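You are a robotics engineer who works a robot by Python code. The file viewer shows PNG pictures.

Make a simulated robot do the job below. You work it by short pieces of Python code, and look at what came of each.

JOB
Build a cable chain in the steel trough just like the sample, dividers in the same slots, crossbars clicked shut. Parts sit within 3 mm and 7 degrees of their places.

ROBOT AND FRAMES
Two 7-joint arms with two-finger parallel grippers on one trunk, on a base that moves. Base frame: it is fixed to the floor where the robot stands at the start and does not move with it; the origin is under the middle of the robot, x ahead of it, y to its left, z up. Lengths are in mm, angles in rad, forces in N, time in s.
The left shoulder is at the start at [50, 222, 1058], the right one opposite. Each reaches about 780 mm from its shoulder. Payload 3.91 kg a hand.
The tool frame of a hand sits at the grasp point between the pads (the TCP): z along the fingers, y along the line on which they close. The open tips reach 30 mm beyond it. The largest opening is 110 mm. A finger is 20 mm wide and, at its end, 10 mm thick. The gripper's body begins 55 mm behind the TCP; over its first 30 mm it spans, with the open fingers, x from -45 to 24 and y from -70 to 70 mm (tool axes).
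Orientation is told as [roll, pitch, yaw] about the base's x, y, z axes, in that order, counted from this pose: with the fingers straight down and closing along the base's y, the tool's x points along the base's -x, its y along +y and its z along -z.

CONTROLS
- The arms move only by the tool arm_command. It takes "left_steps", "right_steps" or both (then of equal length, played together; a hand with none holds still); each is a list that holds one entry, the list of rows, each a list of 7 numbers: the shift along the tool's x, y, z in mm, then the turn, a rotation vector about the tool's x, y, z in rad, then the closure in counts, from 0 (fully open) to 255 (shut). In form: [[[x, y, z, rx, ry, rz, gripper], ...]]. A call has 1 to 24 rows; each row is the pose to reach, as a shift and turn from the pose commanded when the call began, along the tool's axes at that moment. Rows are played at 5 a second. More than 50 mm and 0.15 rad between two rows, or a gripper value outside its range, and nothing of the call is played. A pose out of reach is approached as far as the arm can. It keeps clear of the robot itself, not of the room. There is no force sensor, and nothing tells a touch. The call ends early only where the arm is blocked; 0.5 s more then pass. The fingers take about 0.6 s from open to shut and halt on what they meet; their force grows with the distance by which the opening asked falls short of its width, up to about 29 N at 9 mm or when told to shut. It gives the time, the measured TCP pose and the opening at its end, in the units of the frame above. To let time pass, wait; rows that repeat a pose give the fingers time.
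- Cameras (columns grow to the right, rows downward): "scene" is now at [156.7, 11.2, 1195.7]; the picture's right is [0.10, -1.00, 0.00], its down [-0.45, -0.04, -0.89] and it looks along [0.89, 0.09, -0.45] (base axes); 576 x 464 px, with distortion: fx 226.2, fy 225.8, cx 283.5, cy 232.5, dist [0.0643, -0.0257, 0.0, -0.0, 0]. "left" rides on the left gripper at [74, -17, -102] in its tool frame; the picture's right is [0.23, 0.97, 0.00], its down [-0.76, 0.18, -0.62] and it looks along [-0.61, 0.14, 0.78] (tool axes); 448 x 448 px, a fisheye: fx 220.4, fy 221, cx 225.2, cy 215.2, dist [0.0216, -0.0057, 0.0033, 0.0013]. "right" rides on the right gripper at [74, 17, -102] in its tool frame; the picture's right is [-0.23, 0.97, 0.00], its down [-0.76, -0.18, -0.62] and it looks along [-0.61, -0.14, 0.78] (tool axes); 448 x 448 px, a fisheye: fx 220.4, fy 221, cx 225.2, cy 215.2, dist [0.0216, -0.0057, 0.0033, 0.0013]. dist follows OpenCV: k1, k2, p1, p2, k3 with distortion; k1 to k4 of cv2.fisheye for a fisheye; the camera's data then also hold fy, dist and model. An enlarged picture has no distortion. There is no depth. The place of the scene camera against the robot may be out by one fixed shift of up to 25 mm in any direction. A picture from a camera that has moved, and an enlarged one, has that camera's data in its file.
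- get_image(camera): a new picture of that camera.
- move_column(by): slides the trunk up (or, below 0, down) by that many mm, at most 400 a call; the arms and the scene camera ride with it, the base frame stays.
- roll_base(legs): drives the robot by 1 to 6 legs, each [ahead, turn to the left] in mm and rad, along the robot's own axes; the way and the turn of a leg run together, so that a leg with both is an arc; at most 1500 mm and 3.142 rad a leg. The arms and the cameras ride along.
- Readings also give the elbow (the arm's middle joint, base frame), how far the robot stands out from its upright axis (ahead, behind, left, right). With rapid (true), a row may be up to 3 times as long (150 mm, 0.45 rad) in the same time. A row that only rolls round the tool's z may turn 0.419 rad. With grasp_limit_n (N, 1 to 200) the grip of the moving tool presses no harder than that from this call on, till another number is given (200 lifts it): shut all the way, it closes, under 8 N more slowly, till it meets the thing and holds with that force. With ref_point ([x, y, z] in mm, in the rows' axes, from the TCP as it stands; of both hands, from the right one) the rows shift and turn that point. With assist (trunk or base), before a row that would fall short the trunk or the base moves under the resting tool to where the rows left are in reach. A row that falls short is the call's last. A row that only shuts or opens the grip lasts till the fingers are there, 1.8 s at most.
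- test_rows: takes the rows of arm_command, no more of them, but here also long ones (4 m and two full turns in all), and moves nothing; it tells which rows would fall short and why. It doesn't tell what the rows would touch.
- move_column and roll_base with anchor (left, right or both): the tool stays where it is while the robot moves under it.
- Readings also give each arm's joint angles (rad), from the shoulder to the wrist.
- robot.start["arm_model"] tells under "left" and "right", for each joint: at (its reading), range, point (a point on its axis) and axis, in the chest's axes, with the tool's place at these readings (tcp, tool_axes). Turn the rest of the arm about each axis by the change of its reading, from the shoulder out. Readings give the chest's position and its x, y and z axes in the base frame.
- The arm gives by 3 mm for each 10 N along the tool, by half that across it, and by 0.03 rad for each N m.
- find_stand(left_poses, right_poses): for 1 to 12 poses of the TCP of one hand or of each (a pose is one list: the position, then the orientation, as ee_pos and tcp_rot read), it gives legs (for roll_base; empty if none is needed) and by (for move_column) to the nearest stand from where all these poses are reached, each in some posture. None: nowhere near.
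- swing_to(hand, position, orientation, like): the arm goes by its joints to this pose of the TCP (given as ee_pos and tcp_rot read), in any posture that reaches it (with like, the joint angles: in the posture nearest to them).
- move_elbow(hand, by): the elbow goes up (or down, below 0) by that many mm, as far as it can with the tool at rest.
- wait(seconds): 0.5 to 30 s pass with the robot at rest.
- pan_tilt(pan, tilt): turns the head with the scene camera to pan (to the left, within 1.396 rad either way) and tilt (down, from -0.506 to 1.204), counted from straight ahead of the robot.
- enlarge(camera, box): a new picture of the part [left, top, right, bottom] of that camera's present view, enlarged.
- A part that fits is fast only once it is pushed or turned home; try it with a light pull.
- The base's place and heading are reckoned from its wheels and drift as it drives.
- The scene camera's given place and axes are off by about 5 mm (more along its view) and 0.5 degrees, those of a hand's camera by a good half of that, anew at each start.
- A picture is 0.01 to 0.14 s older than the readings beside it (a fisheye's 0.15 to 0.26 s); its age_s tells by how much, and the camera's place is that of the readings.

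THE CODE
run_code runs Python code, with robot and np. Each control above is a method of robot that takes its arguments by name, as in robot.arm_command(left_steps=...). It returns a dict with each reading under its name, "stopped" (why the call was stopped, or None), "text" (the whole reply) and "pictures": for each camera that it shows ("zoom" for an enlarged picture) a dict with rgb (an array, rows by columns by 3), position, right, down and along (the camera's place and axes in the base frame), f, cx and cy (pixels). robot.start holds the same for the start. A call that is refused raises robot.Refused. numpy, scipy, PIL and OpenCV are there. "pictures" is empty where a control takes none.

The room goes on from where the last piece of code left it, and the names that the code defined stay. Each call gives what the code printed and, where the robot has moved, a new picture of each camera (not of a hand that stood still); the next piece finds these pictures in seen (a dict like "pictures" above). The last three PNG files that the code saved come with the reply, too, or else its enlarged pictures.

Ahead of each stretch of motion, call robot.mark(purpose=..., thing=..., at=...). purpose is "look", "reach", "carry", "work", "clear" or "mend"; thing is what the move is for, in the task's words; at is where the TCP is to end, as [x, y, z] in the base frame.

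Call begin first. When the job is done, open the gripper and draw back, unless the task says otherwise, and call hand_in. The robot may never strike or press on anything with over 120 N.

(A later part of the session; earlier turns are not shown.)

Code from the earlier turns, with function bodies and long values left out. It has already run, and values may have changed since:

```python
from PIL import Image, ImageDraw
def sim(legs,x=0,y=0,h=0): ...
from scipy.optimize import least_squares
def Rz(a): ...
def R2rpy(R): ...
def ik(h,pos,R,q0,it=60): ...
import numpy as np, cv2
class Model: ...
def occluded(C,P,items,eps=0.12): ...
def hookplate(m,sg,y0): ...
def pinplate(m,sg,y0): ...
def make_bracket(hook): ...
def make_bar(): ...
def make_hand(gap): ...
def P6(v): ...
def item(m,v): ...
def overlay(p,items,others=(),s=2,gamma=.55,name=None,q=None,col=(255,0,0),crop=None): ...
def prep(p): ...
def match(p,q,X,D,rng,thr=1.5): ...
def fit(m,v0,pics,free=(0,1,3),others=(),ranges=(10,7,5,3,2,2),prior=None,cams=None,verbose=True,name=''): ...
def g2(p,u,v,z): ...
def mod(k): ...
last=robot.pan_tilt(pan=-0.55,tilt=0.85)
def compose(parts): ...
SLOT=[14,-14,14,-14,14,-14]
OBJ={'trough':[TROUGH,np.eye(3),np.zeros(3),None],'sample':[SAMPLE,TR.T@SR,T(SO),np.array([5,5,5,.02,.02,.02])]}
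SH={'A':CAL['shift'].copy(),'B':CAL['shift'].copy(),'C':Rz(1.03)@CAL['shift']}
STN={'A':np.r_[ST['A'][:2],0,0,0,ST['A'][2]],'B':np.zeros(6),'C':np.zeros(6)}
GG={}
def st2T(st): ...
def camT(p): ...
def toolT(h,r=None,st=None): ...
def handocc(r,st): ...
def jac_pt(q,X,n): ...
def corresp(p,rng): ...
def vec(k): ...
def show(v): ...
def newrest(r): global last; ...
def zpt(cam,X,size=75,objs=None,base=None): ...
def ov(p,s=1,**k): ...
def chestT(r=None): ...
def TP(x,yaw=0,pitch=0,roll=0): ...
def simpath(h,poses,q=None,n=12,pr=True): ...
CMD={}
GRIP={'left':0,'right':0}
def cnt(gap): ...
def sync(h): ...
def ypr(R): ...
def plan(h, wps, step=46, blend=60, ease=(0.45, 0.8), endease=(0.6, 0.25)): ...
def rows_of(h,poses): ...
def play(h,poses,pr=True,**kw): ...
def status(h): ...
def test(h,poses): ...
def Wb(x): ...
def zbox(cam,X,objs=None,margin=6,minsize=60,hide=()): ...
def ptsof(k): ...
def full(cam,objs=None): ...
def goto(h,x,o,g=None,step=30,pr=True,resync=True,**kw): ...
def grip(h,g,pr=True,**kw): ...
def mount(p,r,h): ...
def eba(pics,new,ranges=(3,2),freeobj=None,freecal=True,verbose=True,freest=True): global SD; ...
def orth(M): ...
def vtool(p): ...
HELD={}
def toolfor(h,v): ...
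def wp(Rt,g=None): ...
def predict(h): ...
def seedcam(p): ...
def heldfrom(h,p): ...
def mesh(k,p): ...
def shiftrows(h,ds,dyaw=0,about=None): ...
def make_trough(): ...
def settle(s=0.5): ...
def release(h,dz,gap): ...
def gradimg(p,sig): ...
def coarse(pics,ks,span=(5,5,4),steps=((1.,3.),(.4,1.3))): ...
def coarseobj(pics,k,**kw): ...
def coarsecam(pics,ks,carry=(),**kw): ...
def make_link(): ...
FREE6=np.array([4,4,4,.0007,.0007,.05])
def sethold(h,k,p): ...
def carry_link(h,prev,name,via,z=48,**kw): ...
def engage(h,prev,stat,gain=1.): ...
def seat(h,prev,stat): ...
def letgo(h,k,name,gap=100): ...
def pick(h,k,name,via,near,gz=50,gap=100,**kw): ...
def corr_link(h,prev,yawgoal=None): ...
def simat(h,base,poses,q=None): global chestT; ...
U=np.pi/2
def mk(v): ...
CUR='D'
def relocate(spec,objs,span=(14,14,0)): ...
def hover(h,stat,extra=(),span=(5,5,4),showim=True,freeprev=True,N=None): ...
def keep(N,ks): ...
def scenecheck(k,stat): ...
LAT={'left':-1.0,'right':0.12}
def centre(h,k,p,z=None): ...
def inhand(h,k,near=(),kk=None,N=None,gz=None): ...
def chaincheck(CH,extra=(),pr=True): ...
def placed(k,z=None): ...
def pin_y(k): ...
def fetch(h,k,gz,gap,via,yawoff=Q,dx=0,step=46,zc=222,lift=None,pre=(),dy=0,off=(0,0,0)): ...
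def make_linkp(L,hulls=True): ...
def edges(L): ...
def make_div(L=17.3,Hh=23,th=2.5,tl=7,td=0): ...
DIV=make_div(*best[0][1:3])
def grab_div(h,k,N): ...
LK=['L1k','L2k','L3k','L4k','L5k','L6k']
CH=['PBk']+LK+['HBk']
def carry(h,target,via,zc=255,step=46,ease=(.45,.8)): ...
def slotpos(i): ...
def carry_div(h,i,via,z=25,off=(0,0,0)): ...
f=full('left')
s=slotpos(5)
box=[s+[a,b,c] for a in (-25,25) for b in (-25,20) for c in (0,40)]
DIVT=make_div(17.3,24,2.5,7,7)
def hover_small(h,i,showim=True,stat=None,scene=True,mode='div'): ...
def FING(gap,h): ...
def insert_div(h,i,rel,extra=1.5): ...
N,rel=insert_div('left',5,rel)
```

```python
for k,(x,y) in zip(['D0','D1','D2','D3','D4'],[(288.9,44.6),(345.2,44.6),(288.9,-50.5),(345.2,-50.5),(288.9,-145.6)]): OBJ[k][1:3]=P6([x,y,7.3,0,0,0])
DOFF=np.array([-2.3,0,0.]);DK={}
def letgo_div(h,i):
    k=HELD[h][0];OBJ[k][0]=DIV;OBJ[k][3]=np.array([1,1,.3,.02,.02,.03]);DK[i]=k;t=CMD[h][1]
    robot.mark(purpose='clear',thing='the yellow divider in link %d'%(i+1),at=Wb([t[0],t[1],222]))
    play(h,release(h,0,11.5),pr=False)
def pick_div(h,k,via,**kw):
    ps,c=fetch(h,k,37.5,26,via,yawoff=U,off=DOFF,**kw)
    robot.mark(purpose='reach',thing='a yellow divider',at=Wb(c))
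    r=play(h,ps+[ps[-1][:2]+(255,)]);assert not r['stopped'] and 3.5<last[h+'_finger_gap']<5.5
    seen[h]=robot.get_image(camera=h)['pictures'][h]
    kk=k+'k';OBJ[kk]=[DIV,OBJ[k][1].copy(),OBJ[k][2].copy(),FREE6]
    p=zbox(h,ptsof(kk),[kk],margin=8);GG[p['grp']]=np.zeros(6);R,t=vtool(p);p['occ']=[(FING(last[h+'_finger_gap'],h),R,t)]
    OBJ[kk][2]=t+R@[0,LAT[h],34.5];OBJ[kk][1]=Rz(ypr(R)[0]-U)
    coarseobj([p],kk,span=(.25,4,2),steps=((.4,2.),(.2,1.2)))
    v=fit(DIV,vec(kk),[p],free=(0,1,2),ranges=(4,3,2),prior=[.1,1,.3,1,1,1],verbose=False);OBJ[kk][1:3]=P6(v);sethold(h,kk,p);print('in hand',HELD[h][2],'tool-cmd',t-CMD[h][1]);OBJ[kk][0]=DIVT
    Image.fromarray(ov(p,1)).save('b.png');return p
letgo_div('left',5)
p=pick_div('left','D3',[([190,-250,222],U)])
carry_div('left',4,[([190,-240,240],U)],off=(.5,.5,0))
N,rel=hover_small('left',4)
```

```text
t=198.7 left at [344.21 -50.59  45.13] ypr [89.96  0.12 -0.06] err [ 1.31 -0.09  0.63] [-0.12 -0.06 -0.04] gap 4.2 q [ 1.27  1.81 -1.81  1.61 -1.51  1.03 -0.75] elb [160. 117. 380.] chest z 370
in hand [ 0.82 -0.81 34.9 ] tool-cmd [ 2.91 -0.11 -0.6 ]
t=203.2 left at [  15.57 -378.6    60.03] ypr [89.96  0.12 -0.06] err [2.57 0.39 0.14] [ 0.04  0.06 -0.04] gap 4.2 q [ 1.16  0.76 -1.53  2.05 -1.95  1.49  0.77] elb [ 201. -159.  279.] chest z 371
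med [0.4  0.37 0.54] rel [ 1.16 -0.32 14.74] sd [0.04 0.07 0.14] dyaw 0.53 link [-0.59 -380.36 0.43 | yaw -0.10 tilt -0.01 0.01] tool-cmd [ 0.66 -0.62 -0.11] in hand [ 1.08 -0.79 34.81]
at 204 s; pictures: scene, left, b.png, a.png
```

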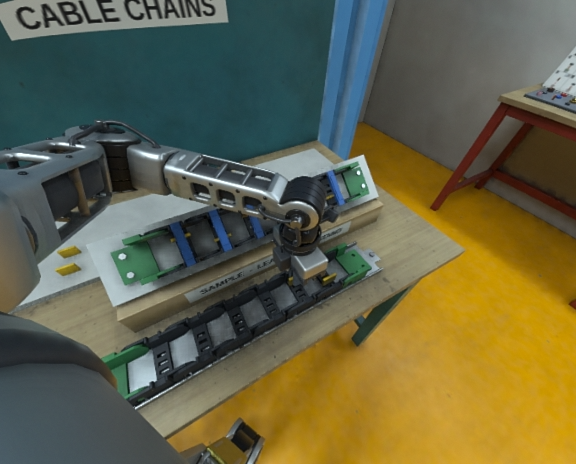

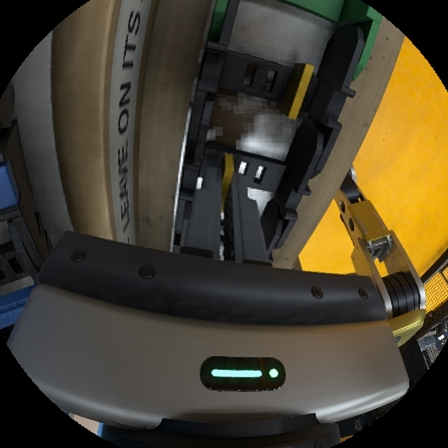

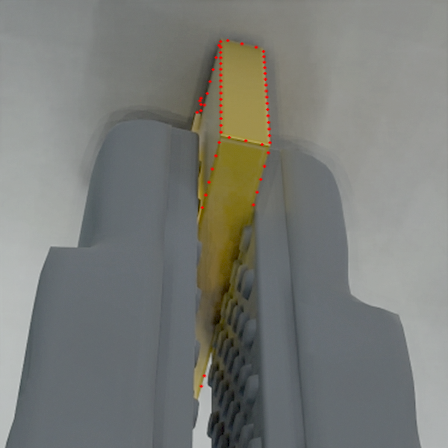

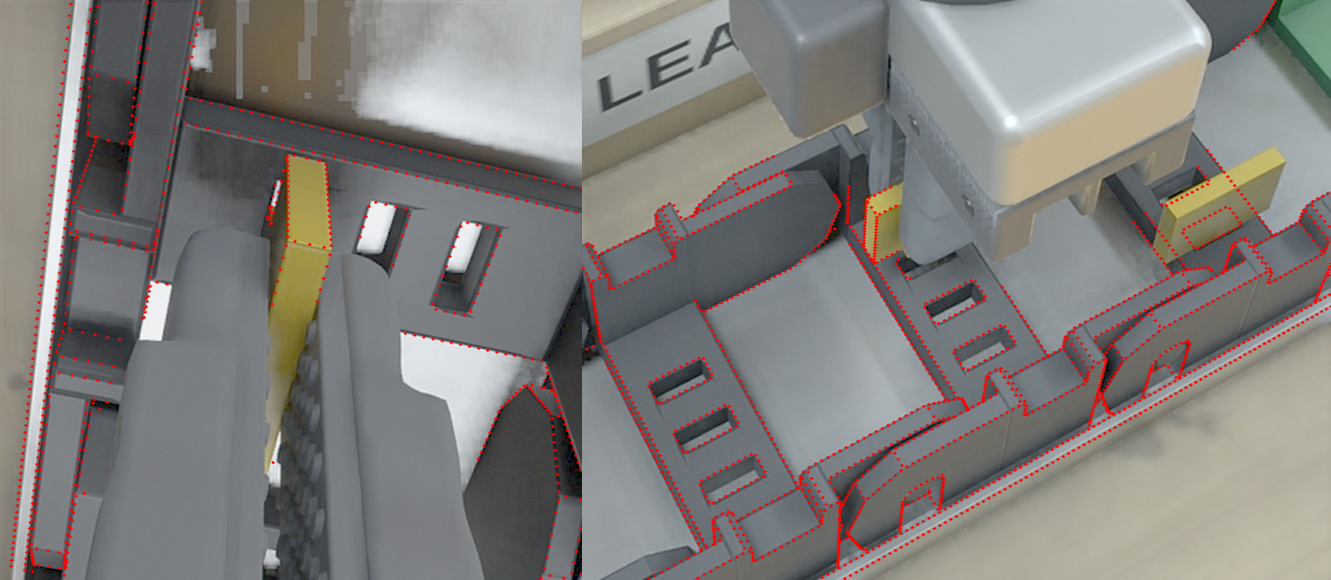

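```python
def insert_div(h,i,rel,extra=1.5):
    d=-rel*[.8,.9,0];n=rel[2]+extra
    play(h,shiftrows(h,[d+[0,0,-n*f] for f in (.1,.3,.52,.75,.92,1)]),pr=False);settle()
    return hover_small(h,i,showim=False)
N,rel=insert_div('left',4,rel)
if abs(rel[2])<.8:
    letgo_div('left',4)
    p=pick_div('left','D1',[([200,-170,222],U)])
    carry_div('left',3,[([200,-170,240],U)],off=(0,.5,0))
    N,rel=hover_small('left',3)
```

```text
med [0.37 0.38 0.54] rel [-0.2   0.17 -0.1 ] sd [0.05 0.07 0.15] dyaw 0.57 link [-0.58 -380.39 0.43 | yaw -0.23 tilt -0.03 0.01] tool-cmd [ 0.23 -0.38  1.23] in hand [ 1.15 -0.83 34.75]
t=211.2 left at [345.28  44.79  44.53] ypr [89.96  0.12 -0.06] err [2.38 0.19 0.03] [-0.12 -0.06 -0.04] gap 4.2 q [ 1.42  2.   -1.96  1.53 -1.48  1.04 -1.03] elb [119. 157. 378.] chest z 369
in hand [ 1.45 -0.97 35.06] tool-cmd [2.12 0.77 0.43]
t=216.0 left at [ -13.28 -306.28   60.03] ypr [89.96  0.12 -0.06] err [ 1.84  1.84 -0.02] [-0.07  0.09 -0.04] gap 4.2 q [ 1.06  0.87 -1.53  2.33 -2.05  1.54  0.94] elb [ 210. -121.  270.] chest z 369
med [0.6  0.46 0.57] rel [ 0.    0.16 15.79] sd [0.06 0.07 0.23] dyaw -0.22 link [-0.45 -309.86 0.55 | yaw -0.29 tilt -0.03 -0.01] tool-cmd [-0.53  0.72 -0.19] in hand [ 2.22 -1.17 33.73]
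at 217 s; pictures: scene, left, b.png, a.png
```

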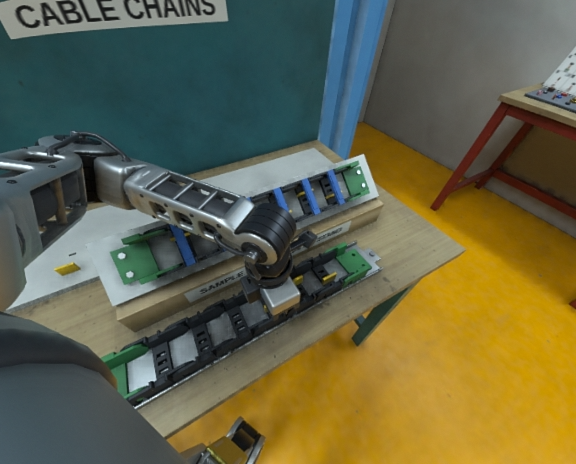

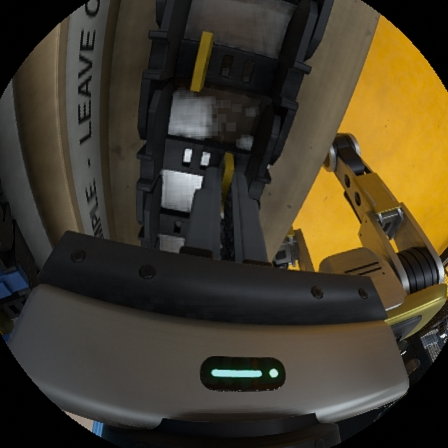

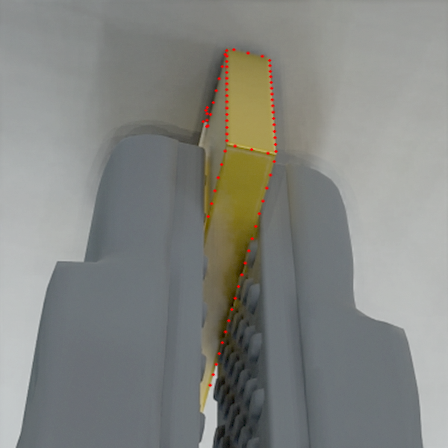

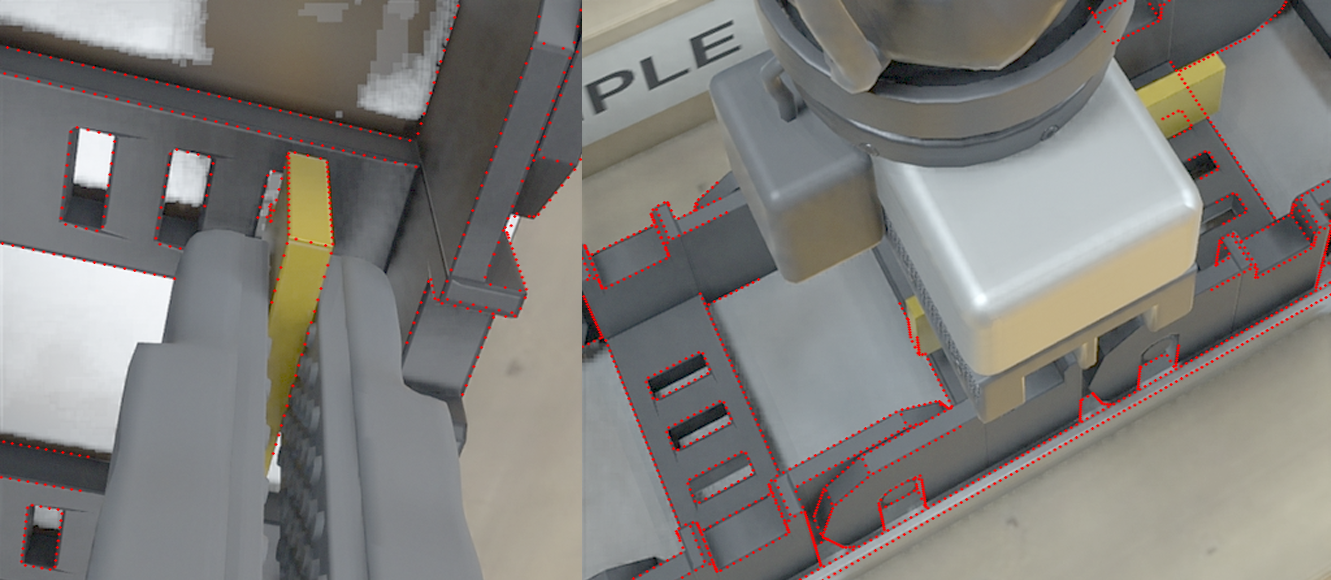

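```python
N,rel=insert_div('left',3,rel)
def bp(x,yaw):
    Rm,t=st2T(CUR);R,p=TP(x,yaw);return Wb(x)+[float(a) for a in R2rpy(Rm.T@R)]
r=robot.find_stand(left_poses=[bp([289,44.6,44],U),bp([289,-145.6,44],U),bp([14,-99,44],U)],right_poses=[bp([314.5,-567,39],np.pi),bp([314.5,-296,39],np.pi),bp([0,-450,65],np.pi),bp([0,-99,65],np.pi)])
Rc,tc=chestT();Rm,tt=st2T(CUR);b0=Rm@np.r_[last['robot x, y, heading'][:2],0]+tt;h0=np.arctan2(Rc[1,0],Rc[0,0])
print(r['text'],b0,h0)
if r.get('legs') is not None: print(sim(r['legs'],b0[0],b0[1],h0))
B_=(-278,-228,3);P=np.pi
simat('right',B_,[TP([150,-420,260],-2.6),TP([314,-567,230],P),TP([314,-567,39],P),TP([314,-567,220],P),TP([0,-450,220],P),TP([0,-450,65],P),TP([0,-450,220],P),TP([314,-296,220],P),TP([314,-296,39],P),TP([0,-99,220],P),TP([0,-99,65],P)])
simat('left',B_,[TP([0,-100,240],U),TP([289,-146,220],U),TP([289,-146,44],U),TP([14,-240,240],U),TP([14,-240,44],U),TP([289,44,220],U),TP([289,44,44],U),TP([14,-99,44],U)]);
```

```text
med [0.47 0.42 0.61] rel [ 0.16  0.08 -0.06] sd [0.11 0.31 0.71] dyaw -0.10 link [-0.44 -309.89 0.65 | yaw -0.27 tilt -0.08 -0.05] tool-cmd [-0.24  0.15  2.61] in hand [ 1.57 -1.02 35.01]
legs: [[0.0, -1.571], [-75.0, 0.0], [0.0, 2.618]]
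by: -200.0 [-285.75 -137.45 -867.47] -1.0492267678301208
(np.float64(-220.71671750983603), np.float64(-100.09186909927595), np.float64(-0.0022267678301211014))
[ 150. -420.  260.] q [ 1.81  0.9  -1.59  1.88 -1.38  1.69  0.51] err 0.0 elbow [  -9.98 -657.44  412.76] d 377
[ 314. -567.  230.] q [ 1.71  0.71 -1.66  0.89 -1.49  1.64  0.23] err 0.0 elbow [  29.74 -612.7   397.81] d 546
[ 314. -567.   39.] q [ 1.36  0.63 -1.69  0.74 -1.51  1.28  0.16] err 0.0 elbow [  38.16 -592.45  310.42] d 561
[ 314. -567.  220.] q [ 1.69  0.71 -1.66  0.89 -1.49  1.62  0.23] err 0.0 elbow [  29.56 -613.73  393.55] d 545
[   0. -450.  220.] q [ 1.86  1.23 -1.67  2.41 -1.34  1.63  1.23] err 22.1 elbow [ -88.53 -714.93  397.36] d 247
[   0. -450.   65.] q [ 1.7   1.15 -2.24  2.42 -1.96  1.18  1.38] err 25.7 elbow [ -67.   -705.38  371.77] d 243
[   0. -450.  220.] q [ 2.2   1.23 -2.03  2.48 -1.33  1.5   1.25] err 9.9 elbow [-103.1  -716.39  426.95] d 228
[ 314. -296.  220.] q [ 1.79  0.15 -1.92  0.82 -1.19  1.5   0.66] err 0.0 elbow [  75.9  -458.68  424.23] d 553
[ 314. -296.   39.] q [ 1.45  0.07 -2.    0.64 -1.28  1.22  0.6 ] err 0.0 elbow [  78.46 -433.96  323.14] d 568
[  0. -99. 220.] q [ 2.   -0.14 -1.76  1.72 -1.17  1.28  1.81] err 0.0 elbow [  46.85 -373.7   485.36] d 412
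[  0. -99.  65.] q [ 1.75 -0.26 -2.08  1.66 -1.43  1.01  1.89] err 0.0 elbow [  58.4  -338.28  405.53] d 425
[   0. -100.  240.] q [ 1.51  0.67 -1.24  2.34 -1.4   1.81  0.06] err 0.0 elbow [ -4.28 179.57 357.85] d 266
[ 289. -146.  220.] q [ 1.57  0.1  -1.38  0.86 -1.69  1.72 -0.87] err 0.0 elbow [ 57.49  22.08 370.69] d 549
[ 289. -146.   44.] q [ 1.29  0.04 -1.49  0.71 -1.81  1.41 -0.95] err 0.0 elbow [ 47.49   3.72 285.57] d 563
[  14. -240.  240.] q [ 1.51  0.14 -1.3   1.99 -1.52  1.84  0.22] err 0.0 elbow [ 55.83  34.99 352.45] d 353
[  14. -240.   44.] q [ 1.19  0.19 -1.68  1.91 -1.99  1.53  0.13] err 0.0 elbow [ 31.65  47.59 253.04] d 371
[289.  44. 220.] q [ 1.59  0.53 -1.44  1.   -1.63  1.7  -1.15] err 0.0 elbow [ 20.09 142.94 374.14] d 533
[289.  44.  44.] q [ 1.3   0.47 -1.51  0.88 -1.72  1.37 -1.2 ] err 0.0 elbow [ 18.89 126.68 293.97] d 547
[ 14. -99.  44.] q [ 1.16  0.7  -1.65  2.2  -2.03  1.48 -0.09] err 0.1 elbow [-29.82 184.42 267.83] d 301
at 218 s; pictures: scene, left, 502_zoom.png, 503_zoom.png, 504_zoom.png
```

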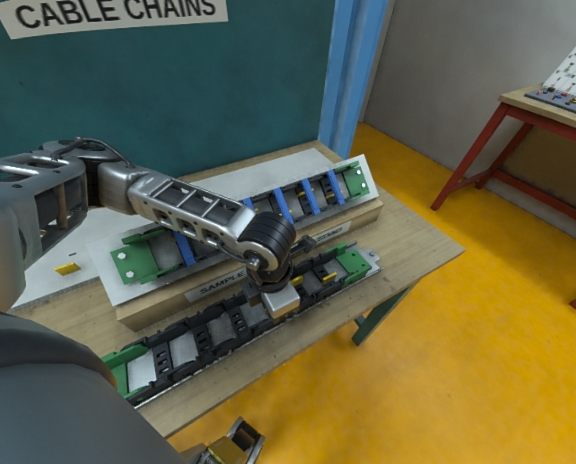

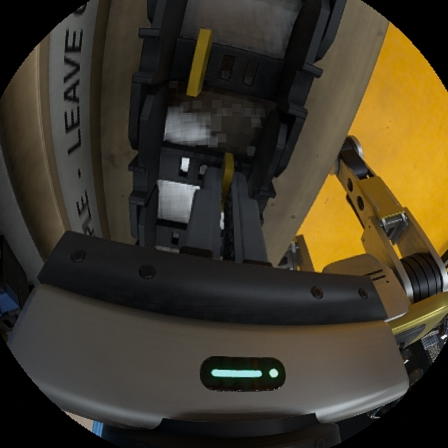

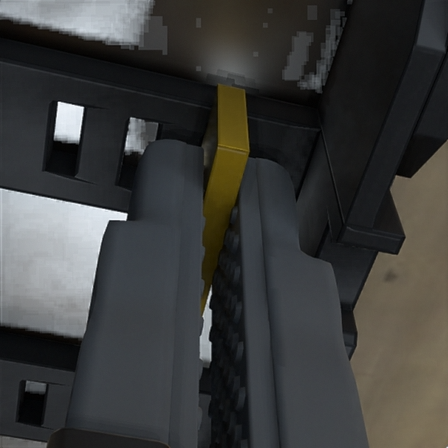

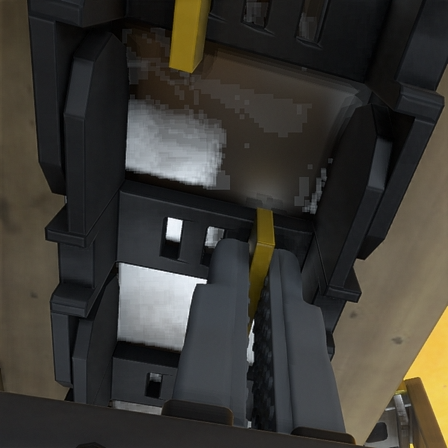

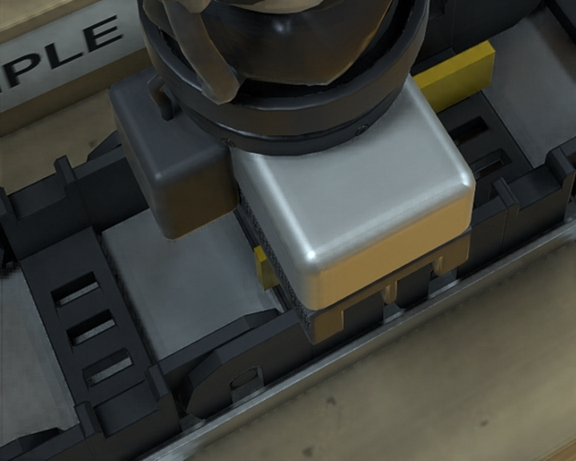

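```python
letgo_div('left',3)
def resample(ps,p0,n):
    V=np.array([np.r_[t,ypr(R),g] for R,t,g in [p0]+ps]);V[:,3]=np.unwrap(V[:,3]);s=np.linspace(0,len(ps),n+1)[1:]
    X=np.stack([np.interp(s,np.arange(len(V)),V[:,j]) for j in range(7)],1);return [TP(x[:3],*x[3:6])+(x[6],) for x in X]
def play2(pl,pr_):
    n=max(len(pl),len(pr_));assert n<=24
    pl=resample(pl,CMD['left']+(GRIP['left'],),n);pr_=resample(pr_,CMD['right']+(GRIP['right'],),n)
    r=robot.arm_command(left_steps=[rows_of('left',pl)],right_steps=[rows_of('right',pr_)]);newrest(r)
    for h,ps in (('left',pl),('right',pr_)): CMD[h]=ps[-1][:2];GRIP[h]=ps[-1][2]
    if r['stopped']: print('STOPPED',r['text'])
    return r
BE=np.array([-282,-228,np.radians(3)])
def now_of(x,yaw): return np.array([*b0[:2],0])+Rz(h0-BE[2])@(np.array(x)-[*BE[:2],0]),yaw+h0-BE[2]
sync('right');R,t=CMD['left']
xl,yl=now_of([130,-70,235],U);xr,yr=now_of([140,-510,255],np.pi)
pl=plan('left',[([t[0],t[1],200],ypr(R)),(xl,yl,cnt(26))],blend=70);pr_=plan('right',[(xr,yr,cnt(40))])
robot.mark(purpose='clear',thing='the yellow divider in link 4',at=Wb(xl))
play2(pl,pr_);status('left');status('right')
def mk(v): return [[v[0],-.3],[v[1],0],[30,v[2]]]
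s=least_squares(lambda v:(np.array(sim(mk(v),b0[0],b0[1],h0))-BE)*[1,1,100],[-70,130,1.4])
legs=[[float(a),float(b)] for a,b in mk(s.x)];print(legs,[np.round(sim(legs[:i],b0[0],b0[1],h0),2) for i in (1,2,3)])
```

```text
t=222.5 left at [  43.42 -434.84  236.24] ypr [27.1   0.11  0.23] err [ 1.95 -1.36  1.24] [0.15 0.21 0.22] gap 25.7 q [ 1.55  0.68 -1.35  1.86 -1.52  1.77 -0.43] elb [ 200. -199.  369.] chest z 366
t=222.5 right at [-347.51 -641.6   255.14] ypr [116.54   0.06  -0.06] err [-1.05 -0.24  0.14] [-0.03 -0.08 -0.34] gap 40.3 q [ 1.83  1.15 -1.62  1.91 -1.41  1.71  0.82] elb [-617. -542.  403.] chest z 366
[[-228.63878310703106, -0.3], [293.29013177753615, 0.0], [30.0, 1.4015866453899508]] [array([-368.46,   74.79,   -1.35]), array([-304.  , -211.33,   -1.35]), array([-282.  , -228.  ,    0.05])]
at 222 s; pictures: scene, right, left
```

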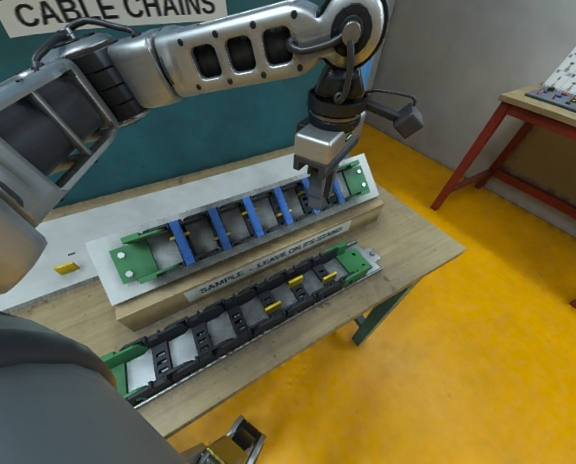

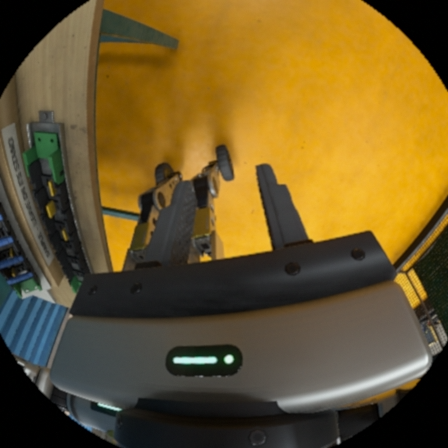

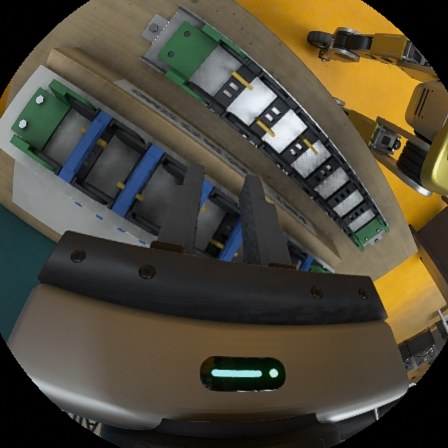

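```python
def mk(v): return [[-50,-.49],[v[1],0],[v[0],v[2]]]
s=least_squares(lambda v:(np.array(sim(mk(v),b0[0],b0[1],h0))-BE)*[1,1,100],[20,120,1.6])
legs=[[float(a),float(b)] for a,b in mk(s.x)];print(legs,[np.round(sim(legs[:i],b0[0],b0[1],h0),2) for i in (1,2,3)])
robot.mark(purpose='reach',thing='the remaining dividers and the crossbars',at=Wb([289,-146,44]))
r=robot.roll_base(legs=legs);print(r['stopped'],r['robot x, y, heading'])
r=robot.pan_tilt(pan=-0.15,tilt=1.0)
CUR='E';STN['E']=STN['D'].copy();SH['E']=SH['D'].copy();newrest(r);print(chestT())
```

```text
[[-50.0, -0.49], [126.01611831952695, 0.0], [20.111657872606543, 1.5915866453899508]] [array([-299.27,  -89.83,   -1.54]), array([-295.29, -215.78,   -1.54]), array([-282.  , -228.  ,    0.05])]
None [401.0, 514.7, -0.055]
(array([[ 1.  , -0.06, -0.  ],
       [ 0.06,  1.  ,  0.  ],
       [ 0.  , -0.  ,  1.  ]]), array([-281.49, -226.85,  367.33]))
at 231 s; pictures: scene, right, left
```

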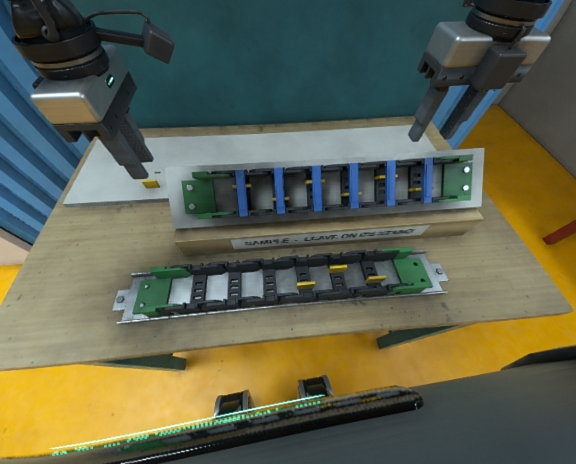

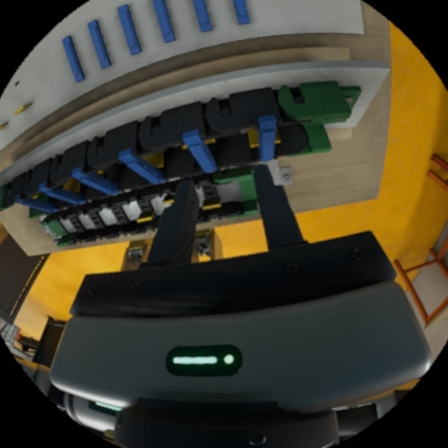

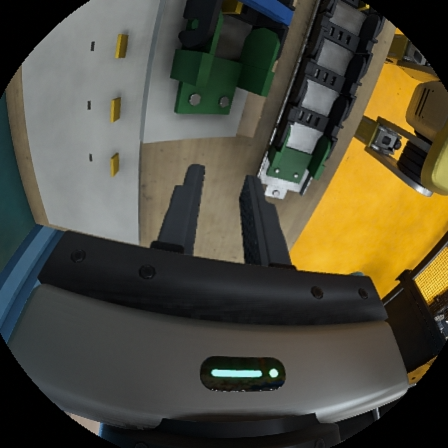

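```python
BS=['B%d'%i for i in range(6)]
for k in CH: placed(k)
LIVE=CH+['trough','sample']+BS
N=relocate([('scene',[0,-30,20],75),('scene',[0,-260,20],75),('scene',[0,-520,20],75),('scene',[170,-150,130],75),('scene',[170,-600,130],75),('left',[0,-20,20],75),('left',[0,-180,20],70),('right',[0,-540,20],60),('right',[314,-490,10],70),('right',[314,-350,10],70)],LIVE,span=(10,10,0))
NE=N;eba(NE,NE,ranges=(5,3,2),freeobj=CH,freecal=False,freest=True)
for k in CH: print(k,show(vec(k)))
print(STN['E'],SH['E'],chestT()[1])
for h,p in (('left',NE[5]),('right',NE[8])): CMD[h]=vtool(p);print(h,CMD[h][1],np.degrees(ypr(CMD[h][0])),toolT(h)[1])
Image.fromarray(np.hstack([NE[8]['rgb'],ov(NE[9]),ov(NE[5])])).save('a.png')
```

```text
scene [0, -30, 20] [1.  0.5 0. ]
scene [0, -260, 20] [0.5 0.5 0. ]
scene [0, -520, 20] [1.5 0.5 0. ]
scene [170, -150, 130] [1. 1. 0.]
scene [170, -600, 130] [1.5 0.  0. ]
left [0, -20, 20] [2.5 1.  0. ]
left [0, -180, 20] [3.  1.5 0. ]
right [0, -540, 20] [0.5 1.5 0. ]
right [314, -490, 10] [0. 2. 0.]
right [314, -350, 10] [-0.5  2.   0. ]
station [-1.01 -1.07  0.06] res [-0.  -0.5 -0.5 -0.5  0.5 -0.5 -0.  -0.   0.5 -1.   1.5 -0.   2.   0.5 -0.5  0.5 -1.   1.  -1.5  1. ]
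med [0.47 0.44 0.51 0.56 0.59 0.43 0.68 0.55 0.43 0.44] grp [array([ 0.06,  0.  , -0.01,  0.1 , -0.33, -0.37]), array([-0.12, -0.28, -0.97,  0.27,  1.05,  2.64]), array([ 0.76,  0.87, -0.6 ,  1.02,  1.4 ,  0.67])]
PBk [0.28 -29.56 0.35 | yaw -0.25 tilt -0.03 0.02]
L1k [0.38 -99.10 0.30 | yaw -0.12 tilt 0.01 0.03]
L2k [-0.32 -169.13 0.30 | yaw -0.08 tilt -0.00 -0.01]
L3k [-0.24 -239.70 0.21 | yaw -0.15 tilt 0.01 -0.01]
L4k [-0.66 -310.19 0.45 | yaw -0.04 tilt 0.01 0.00]
L5k [-0.30 -380.57 0.45 | yaw 0.39 tilt -0.00 0.01]
L6k [0.10 -450.50 0.34 | yaw -0.05 tilt 0.01 0.02]
HBk [-0.55 -520.59 0.40 | yaw -0.30 tilt 0.00 -0.01]
[ 1.7   2.55  0.02 -0.05 -0.    2.33] [ -4.05 -11.79   2.33] [-282.3  -227.64  367.34]
left [126.25 -65.64 234.9 ] [90.59 -0.02  0.1 ] [126.99 -65.32 235.84]
right [ 139.92 -508.8   255.73] [-179.28   -0.02    0.1 ] [ 138.8  -507.35  255.06]
at 231 s; pictures: a.png
```

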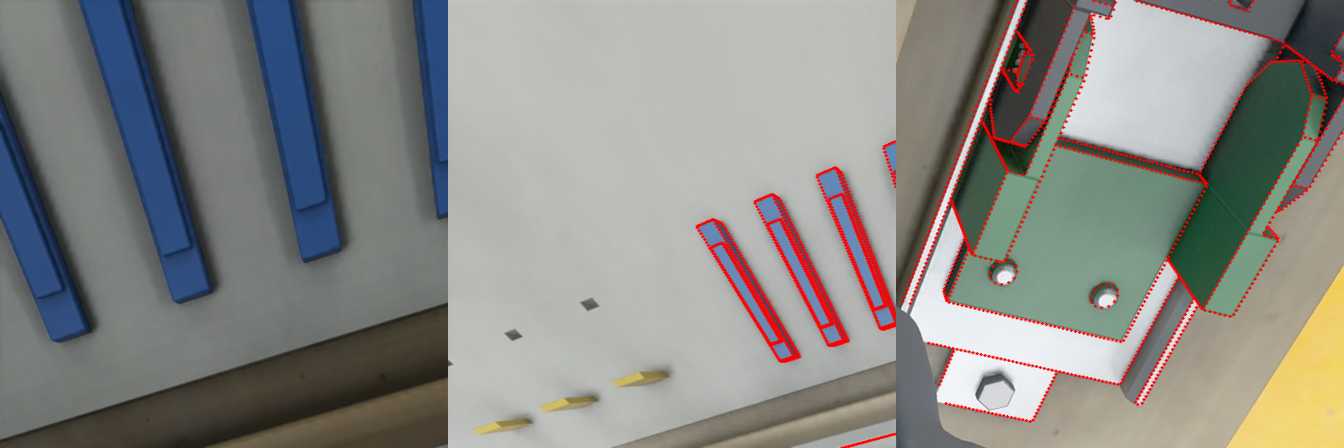

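```python
DOFF=np.array([-1.5,0,0.])
p=pick_div('left','D4',[],lift=[])
carry_div('left',2,[])
N,rel=hover_small('left',2)
```

```text
t=233.4 left at [ 288.03 -144.83   44.34] ypr [89.99  0.23 -0.06] err [ 0.63  0.77 -0.16] [-0.23 -0.06 -0.01] gap 4.4 q [ 1.31  0.02 -1.53  0.66 -1.76  1.39 -0.98] elb [ 46.  -3. 292.] chest z 367
in hand [ 0.43 -0.96 35.57] tool-cmd [ 1.33  0.8  -0.39]
t=237.1 left at [  12.84 -238.29   60.94] ypr [89.99  0.23  0.06] err [0.1  1.02 0.38] [-0.23  0.14 -0.01] gap 4.4 q [ 1.35  0.18 -1.76  1.93 -1.86  1.44  0.16] elb [ 39.  44. 293.] chest z 362
med [0.47 0.44 0.48] rel [-0.93 -0.66 14.72] sd [0.1  0.3  0.66] dyaw 0.08 link [-0.37 -239.60 0.25 | yaw -0.08 tilt -0.01 0.01] tool-cmd [-1.14 -0.35 -0.33] in hand [ 0.57 -1.05 35.47]
at 238 s; pictures: scene, left, b.png, a.png
```

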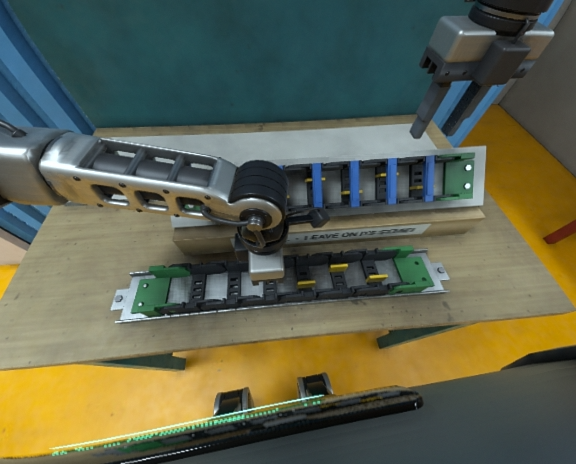

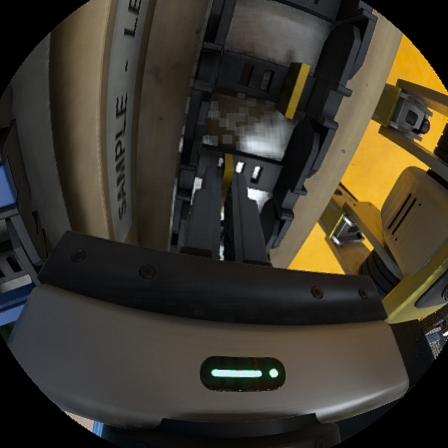

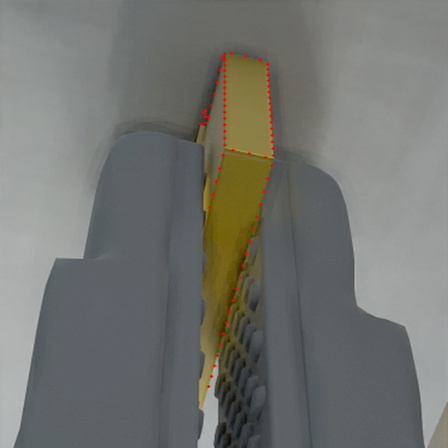

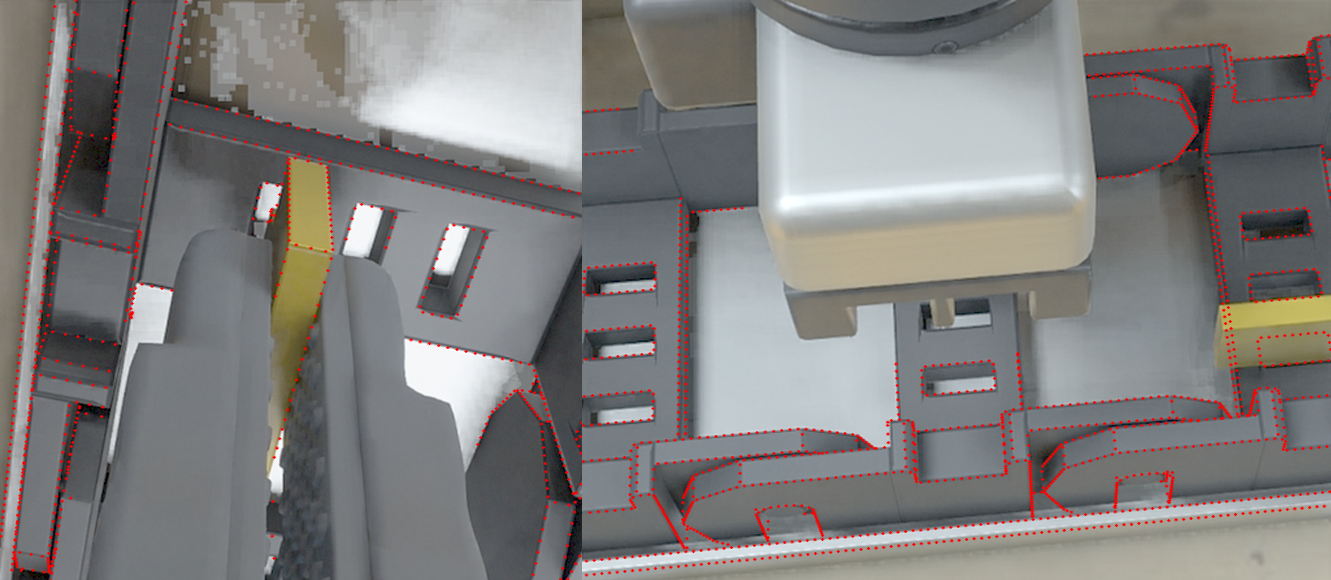

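```python
N,rel=insert_div('left',2,rel)
if abs(rel[2])<1.:
    letgo_div('left',2);DOFF=np.array([-2.,-.5,0.])
    p=pick_div('left','D2',[])
    carry_div('left',1,[],off=(.8,.4,0))
    N,rel=hover_small('left',1)
else: Image.fromarray(ov(N[0],2,gamma=.45)).save('a.png')
```

```text
med [0.43 0.4  0.48] rel [ 0.46 -0.43  0.56] sd [0.11 0.32 0.72] dyaw 0.02 link [0.01 -239.77 0.30 | yaw -0.26 tilt -0.02 -0.03] tool-cmd [-0.33 -0.96  1.6 ] in hand [ 0.68 -1.11 35.28]
t=244.2 left at [288.44 -50.34  43.93] ypr [89.99  0.12 -0.11] err [ 1.54  0.66 -0.57] [-0.12 -0.11 -0.01] gap 4.4 q [ 1.33  0.28 -1.56  0.85 -1.71  1.38 -1.04] elb [ 32.  73. 295.] chest z 362
in hand [ 0.48 -1.02 33.89] tool-cmd [ 2.28  0.91 -1.04]
t=248.3 left at [ -14.34 -167.87   60.94] ypr [89.99  0.12 -0.11] err [0.28 0.39 2.06] [-0.17  0.02 -0.01] gap 4.4 q [ 1.32  0.42 -1.78  2.19 -1.94  1.46  0.18] elb [ 16. 118. 289.] chest z 363
med [0.43 0.42 0.58] rel [-0.06  0.99 14.  ] sd [0.05 0.07 0.16] dyaw -0.06 link [0.08 -169.05 0.27 | yaw 0.06 tilt -0.01 -0.05] tool-cmd [-0.3   0.23  0.25] in hand [ 0.14 -0.94 35.07]
at 249 s; pictures: scene, left, b.png, a.png
```

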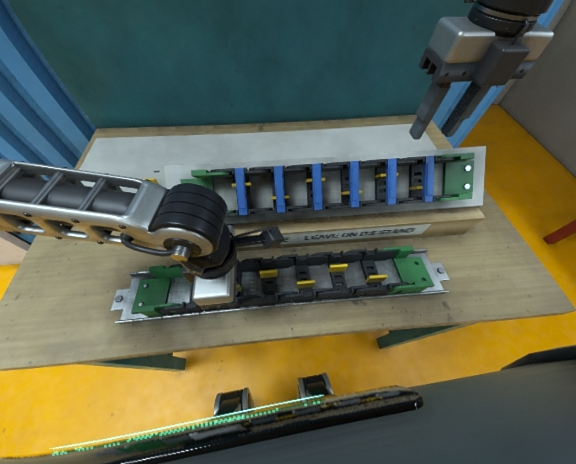

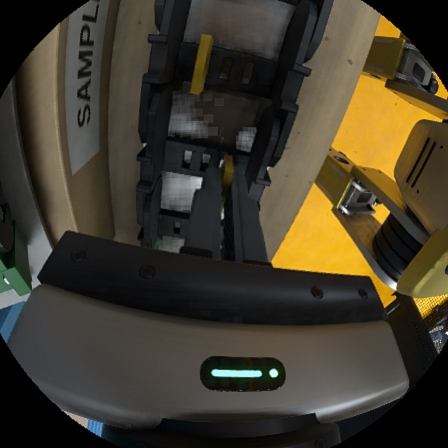

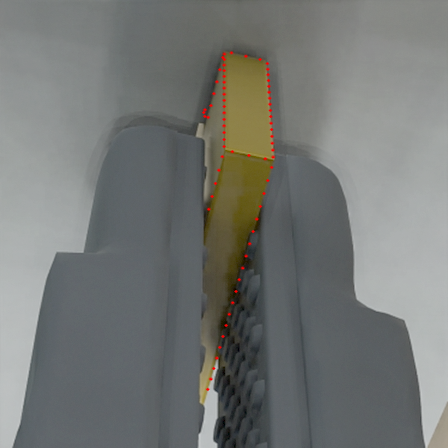

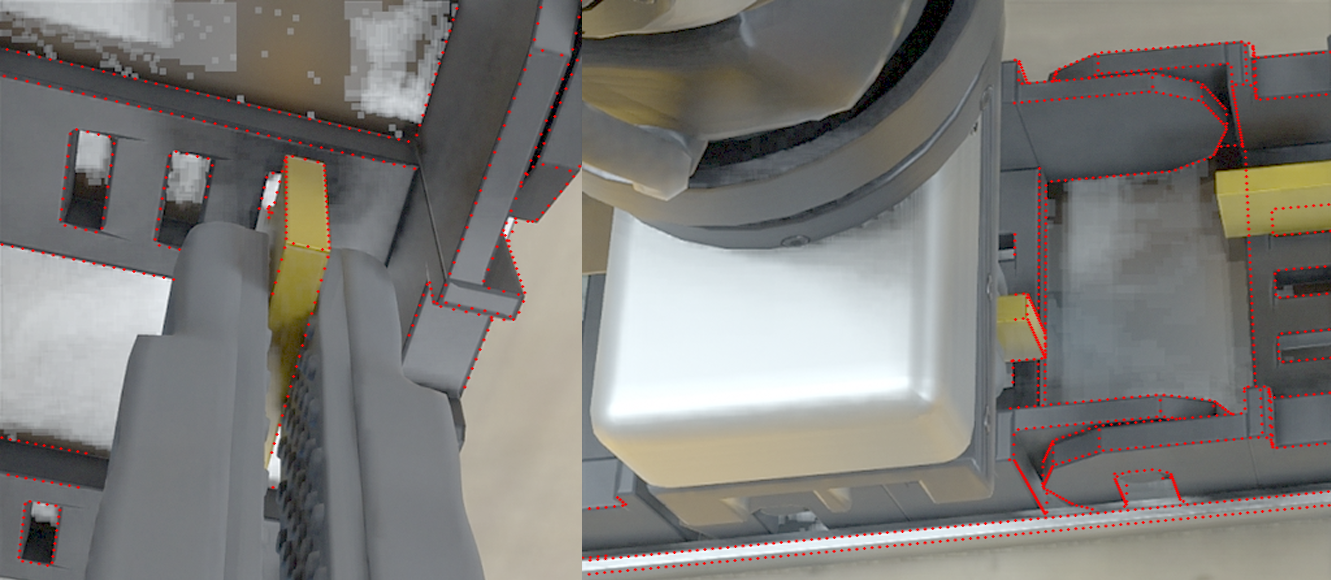

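```python
N,rel=insert_div('left',1,rel)
if abs(rel[2])<1.:
    letgo_div('left',1)
    p=pick_div('left','D0',[])
    carry_div('left',0,[],off=(.5,0,0))
    N,rel=hover_small('left',0)
else: Image.fromarray(ov(N[0],2,gamma=.45)).save('a.png')
```

```text
med [0.51 0.39 0.71] rel [ 0.2  -0.04 -0.42] sd [0.06 0.07 0.19] dyaw -0.20 link [0.16 -169.37 0.30 | yaw 0.05 tilt -0.02 -0.09] tool-cmd [-0.11 -0.22  1.19] in hand [ 0.16 -0.94 34.91]
t=255.6 left at [287.88  44.74  45.13] ypr [89.93 -0.05  0.11] err [0.98 0.64 0.63] [ 0.05  0.11 -0.07] gap 4.2 q [ 1.33  0.45 -1.54  0.84 -1.69  1.38 -1.23] elb [ 16. 121. 296.] chest z 359
in hand [ 0.47 -0.98 34.94] tool-cmd [2.52 0.65 0.14]
t=259.4 left at [ 16.66 -98.19  58.54] ypr [89.93  0.    0.11] err [ 2.71  0.51 -1.4 ] [-0.07  0.04 -0.07] gap 4.2 q [ 1.29  0.7  -1.71  2.21 -1.93  1.45 -0.08] elb [-24. 186. 291.] chest z 360
med [0.47 0.38 0.53] rel [ 0.47  0.42 13.12] sd [0.05 0.07 0.14] dyaw 0.02 link [0.43 -99.57 0.30 | yaw -0.28 tilt 0.02 0.06] tool-cmd [ 0.03 -0.32 -1.01] in hand [ 0.26 -1.   35.72]
at 260 s; pictures: scene, left, b.png, a.png
```

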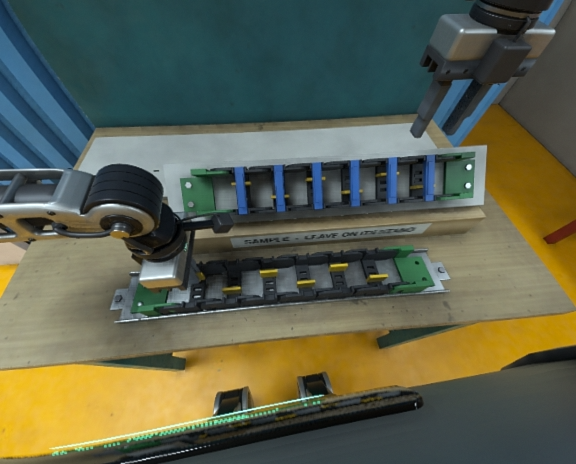

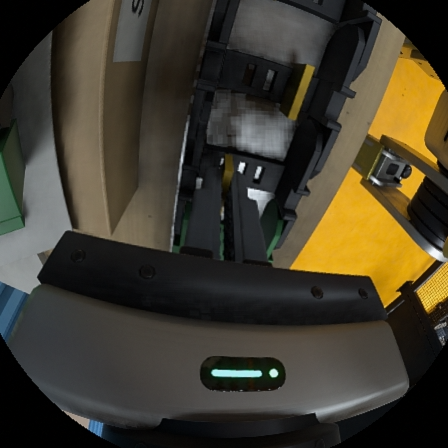

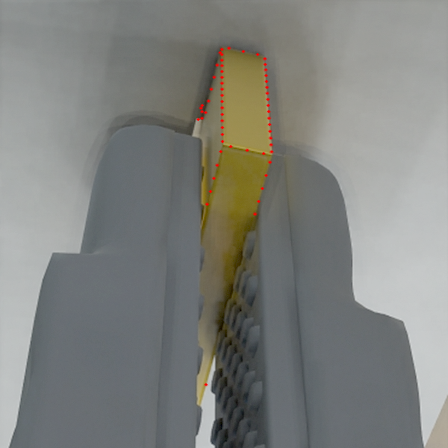

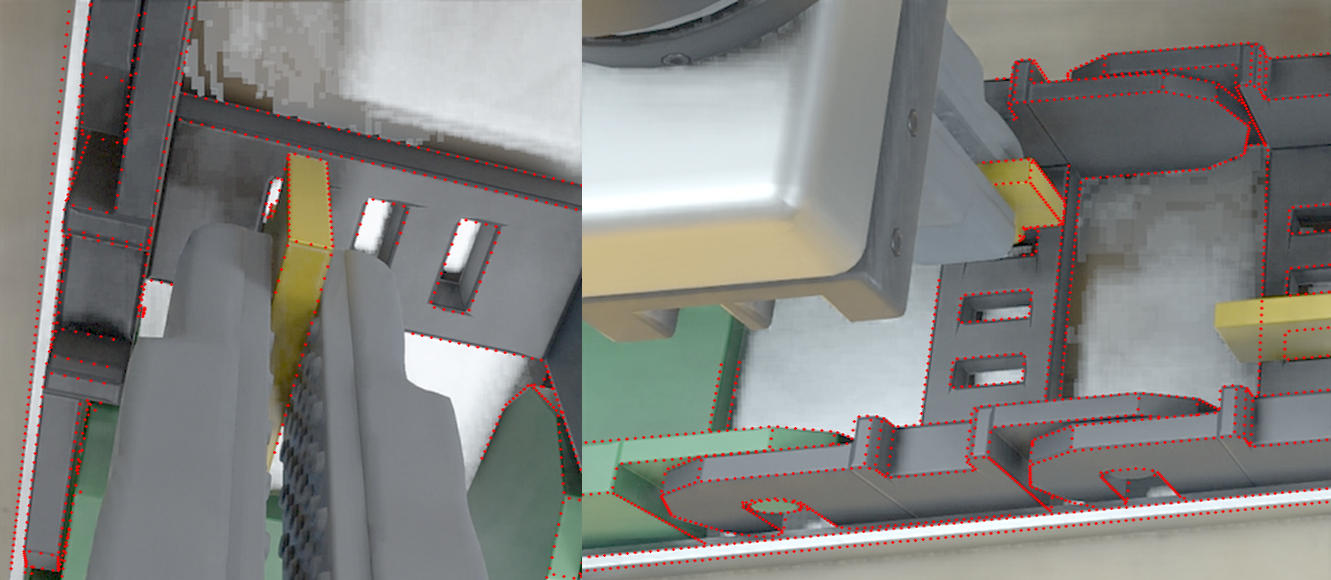

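```python
N,rel=insert_div('left',0,rel)
assert abs(rel[2])<1.
letgo_div('left',0)
R,t=CMD['left'];pl=plan('left',[([t[0],t[1],190],ypr(R)),([60,150,260],U-.3,cnt(60))],blend=70)
v=vec('B5');PY=np.pi
pr_=plan('right',[([300,-330,225],PY,cnt(36)),([v[0],v[1],190],PY+v[3]),([v[0],v[1],68],PY+v[3])],blend=[60,50],endease=(.7,.4,.12))
robot.mark(purpose='reach',thing='a blue crossbar',at=Wb([v[0],v[1],39]))
play2(pl,pr_);settle();status('left');status('right')
for k in BS: OBJ[k][3]=np.array([1.5,1.5,.05,1e-4,1e-4,.01]);OBJ[k][2][2]=7.3
def barlook(k,near):
    N=[zbox('right',ptsof(k),[k],margin=8)]+[zbox('right',ptsof(n),[n],margin=8) for n in near]
    o=[(FING(last['right_finger_gap'],'right'),*vtool(N[0]))]
    for p in N: p['occ']=o
    coarsecam(N,[k]+near,span=(4,4,3));eba(N,N,ranges=(4,3,2),freeobj=[k]+near,freecal=False,freest=False)
    R,t=vtool(N[0]);print('tool-cmd',t-CMD['right'][1],'bar in tool',R.T@(OBJ[k][2]-t),show(vec(k)));return N
N=barlook('B5',['B4'])
Image.fromarray(np.hstack([ov(p,1.5) for p in N])).save('a.png')
```

```text
med [0.42 0.44 0.51] rel [-0.02 -0.01 -0.51] sd [0.06 0.07 0.15] dyaw 0.08 link [-0.03 -99.61 0.32 | yaw -0.18 tilt 0.02 0.05] tool-cmd [-0.63 -0.41  0.14] in hand [ 0.22 -0.94 35.86]
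t=266.2 left at [ 59.59 151.61 259.82] ypr [72.63 -0.17 -0.  ] err [-0.41  1.61 -0.18] [ 0.16 -0.05 -0.18] gap 59.7 q [ 1.6   1.36 -1.3   1.98 -1.44  1.85 -1.29] elb [-182.  289.  369.] chest z 362
t=266.2 right at [ 314.39 -294.18   68.05] ypr [-179.88    0.23    0.06] err [0.14 2.1  0.05] [-0.06 -0.23 -0.02] gap 36.3 q [ 1.42  0.13 -1.7   0.7  -1.56  1.37  0.64] elb [  76. -449.  316.] chest z 362
med [0.71 0.64] grp [array([ 0.18,  0.27, -0.22, -0.11,  0.31,  0.14])]
tool-cmd [1.29 0.95 1.06] bar in tool [-1.39  0.5  61.76] [314.39 -296.02 7.30 | yaw 0.02 tilt -0.00 -0.00]
at 266 s; pictures: scene, right, left, a.png
```

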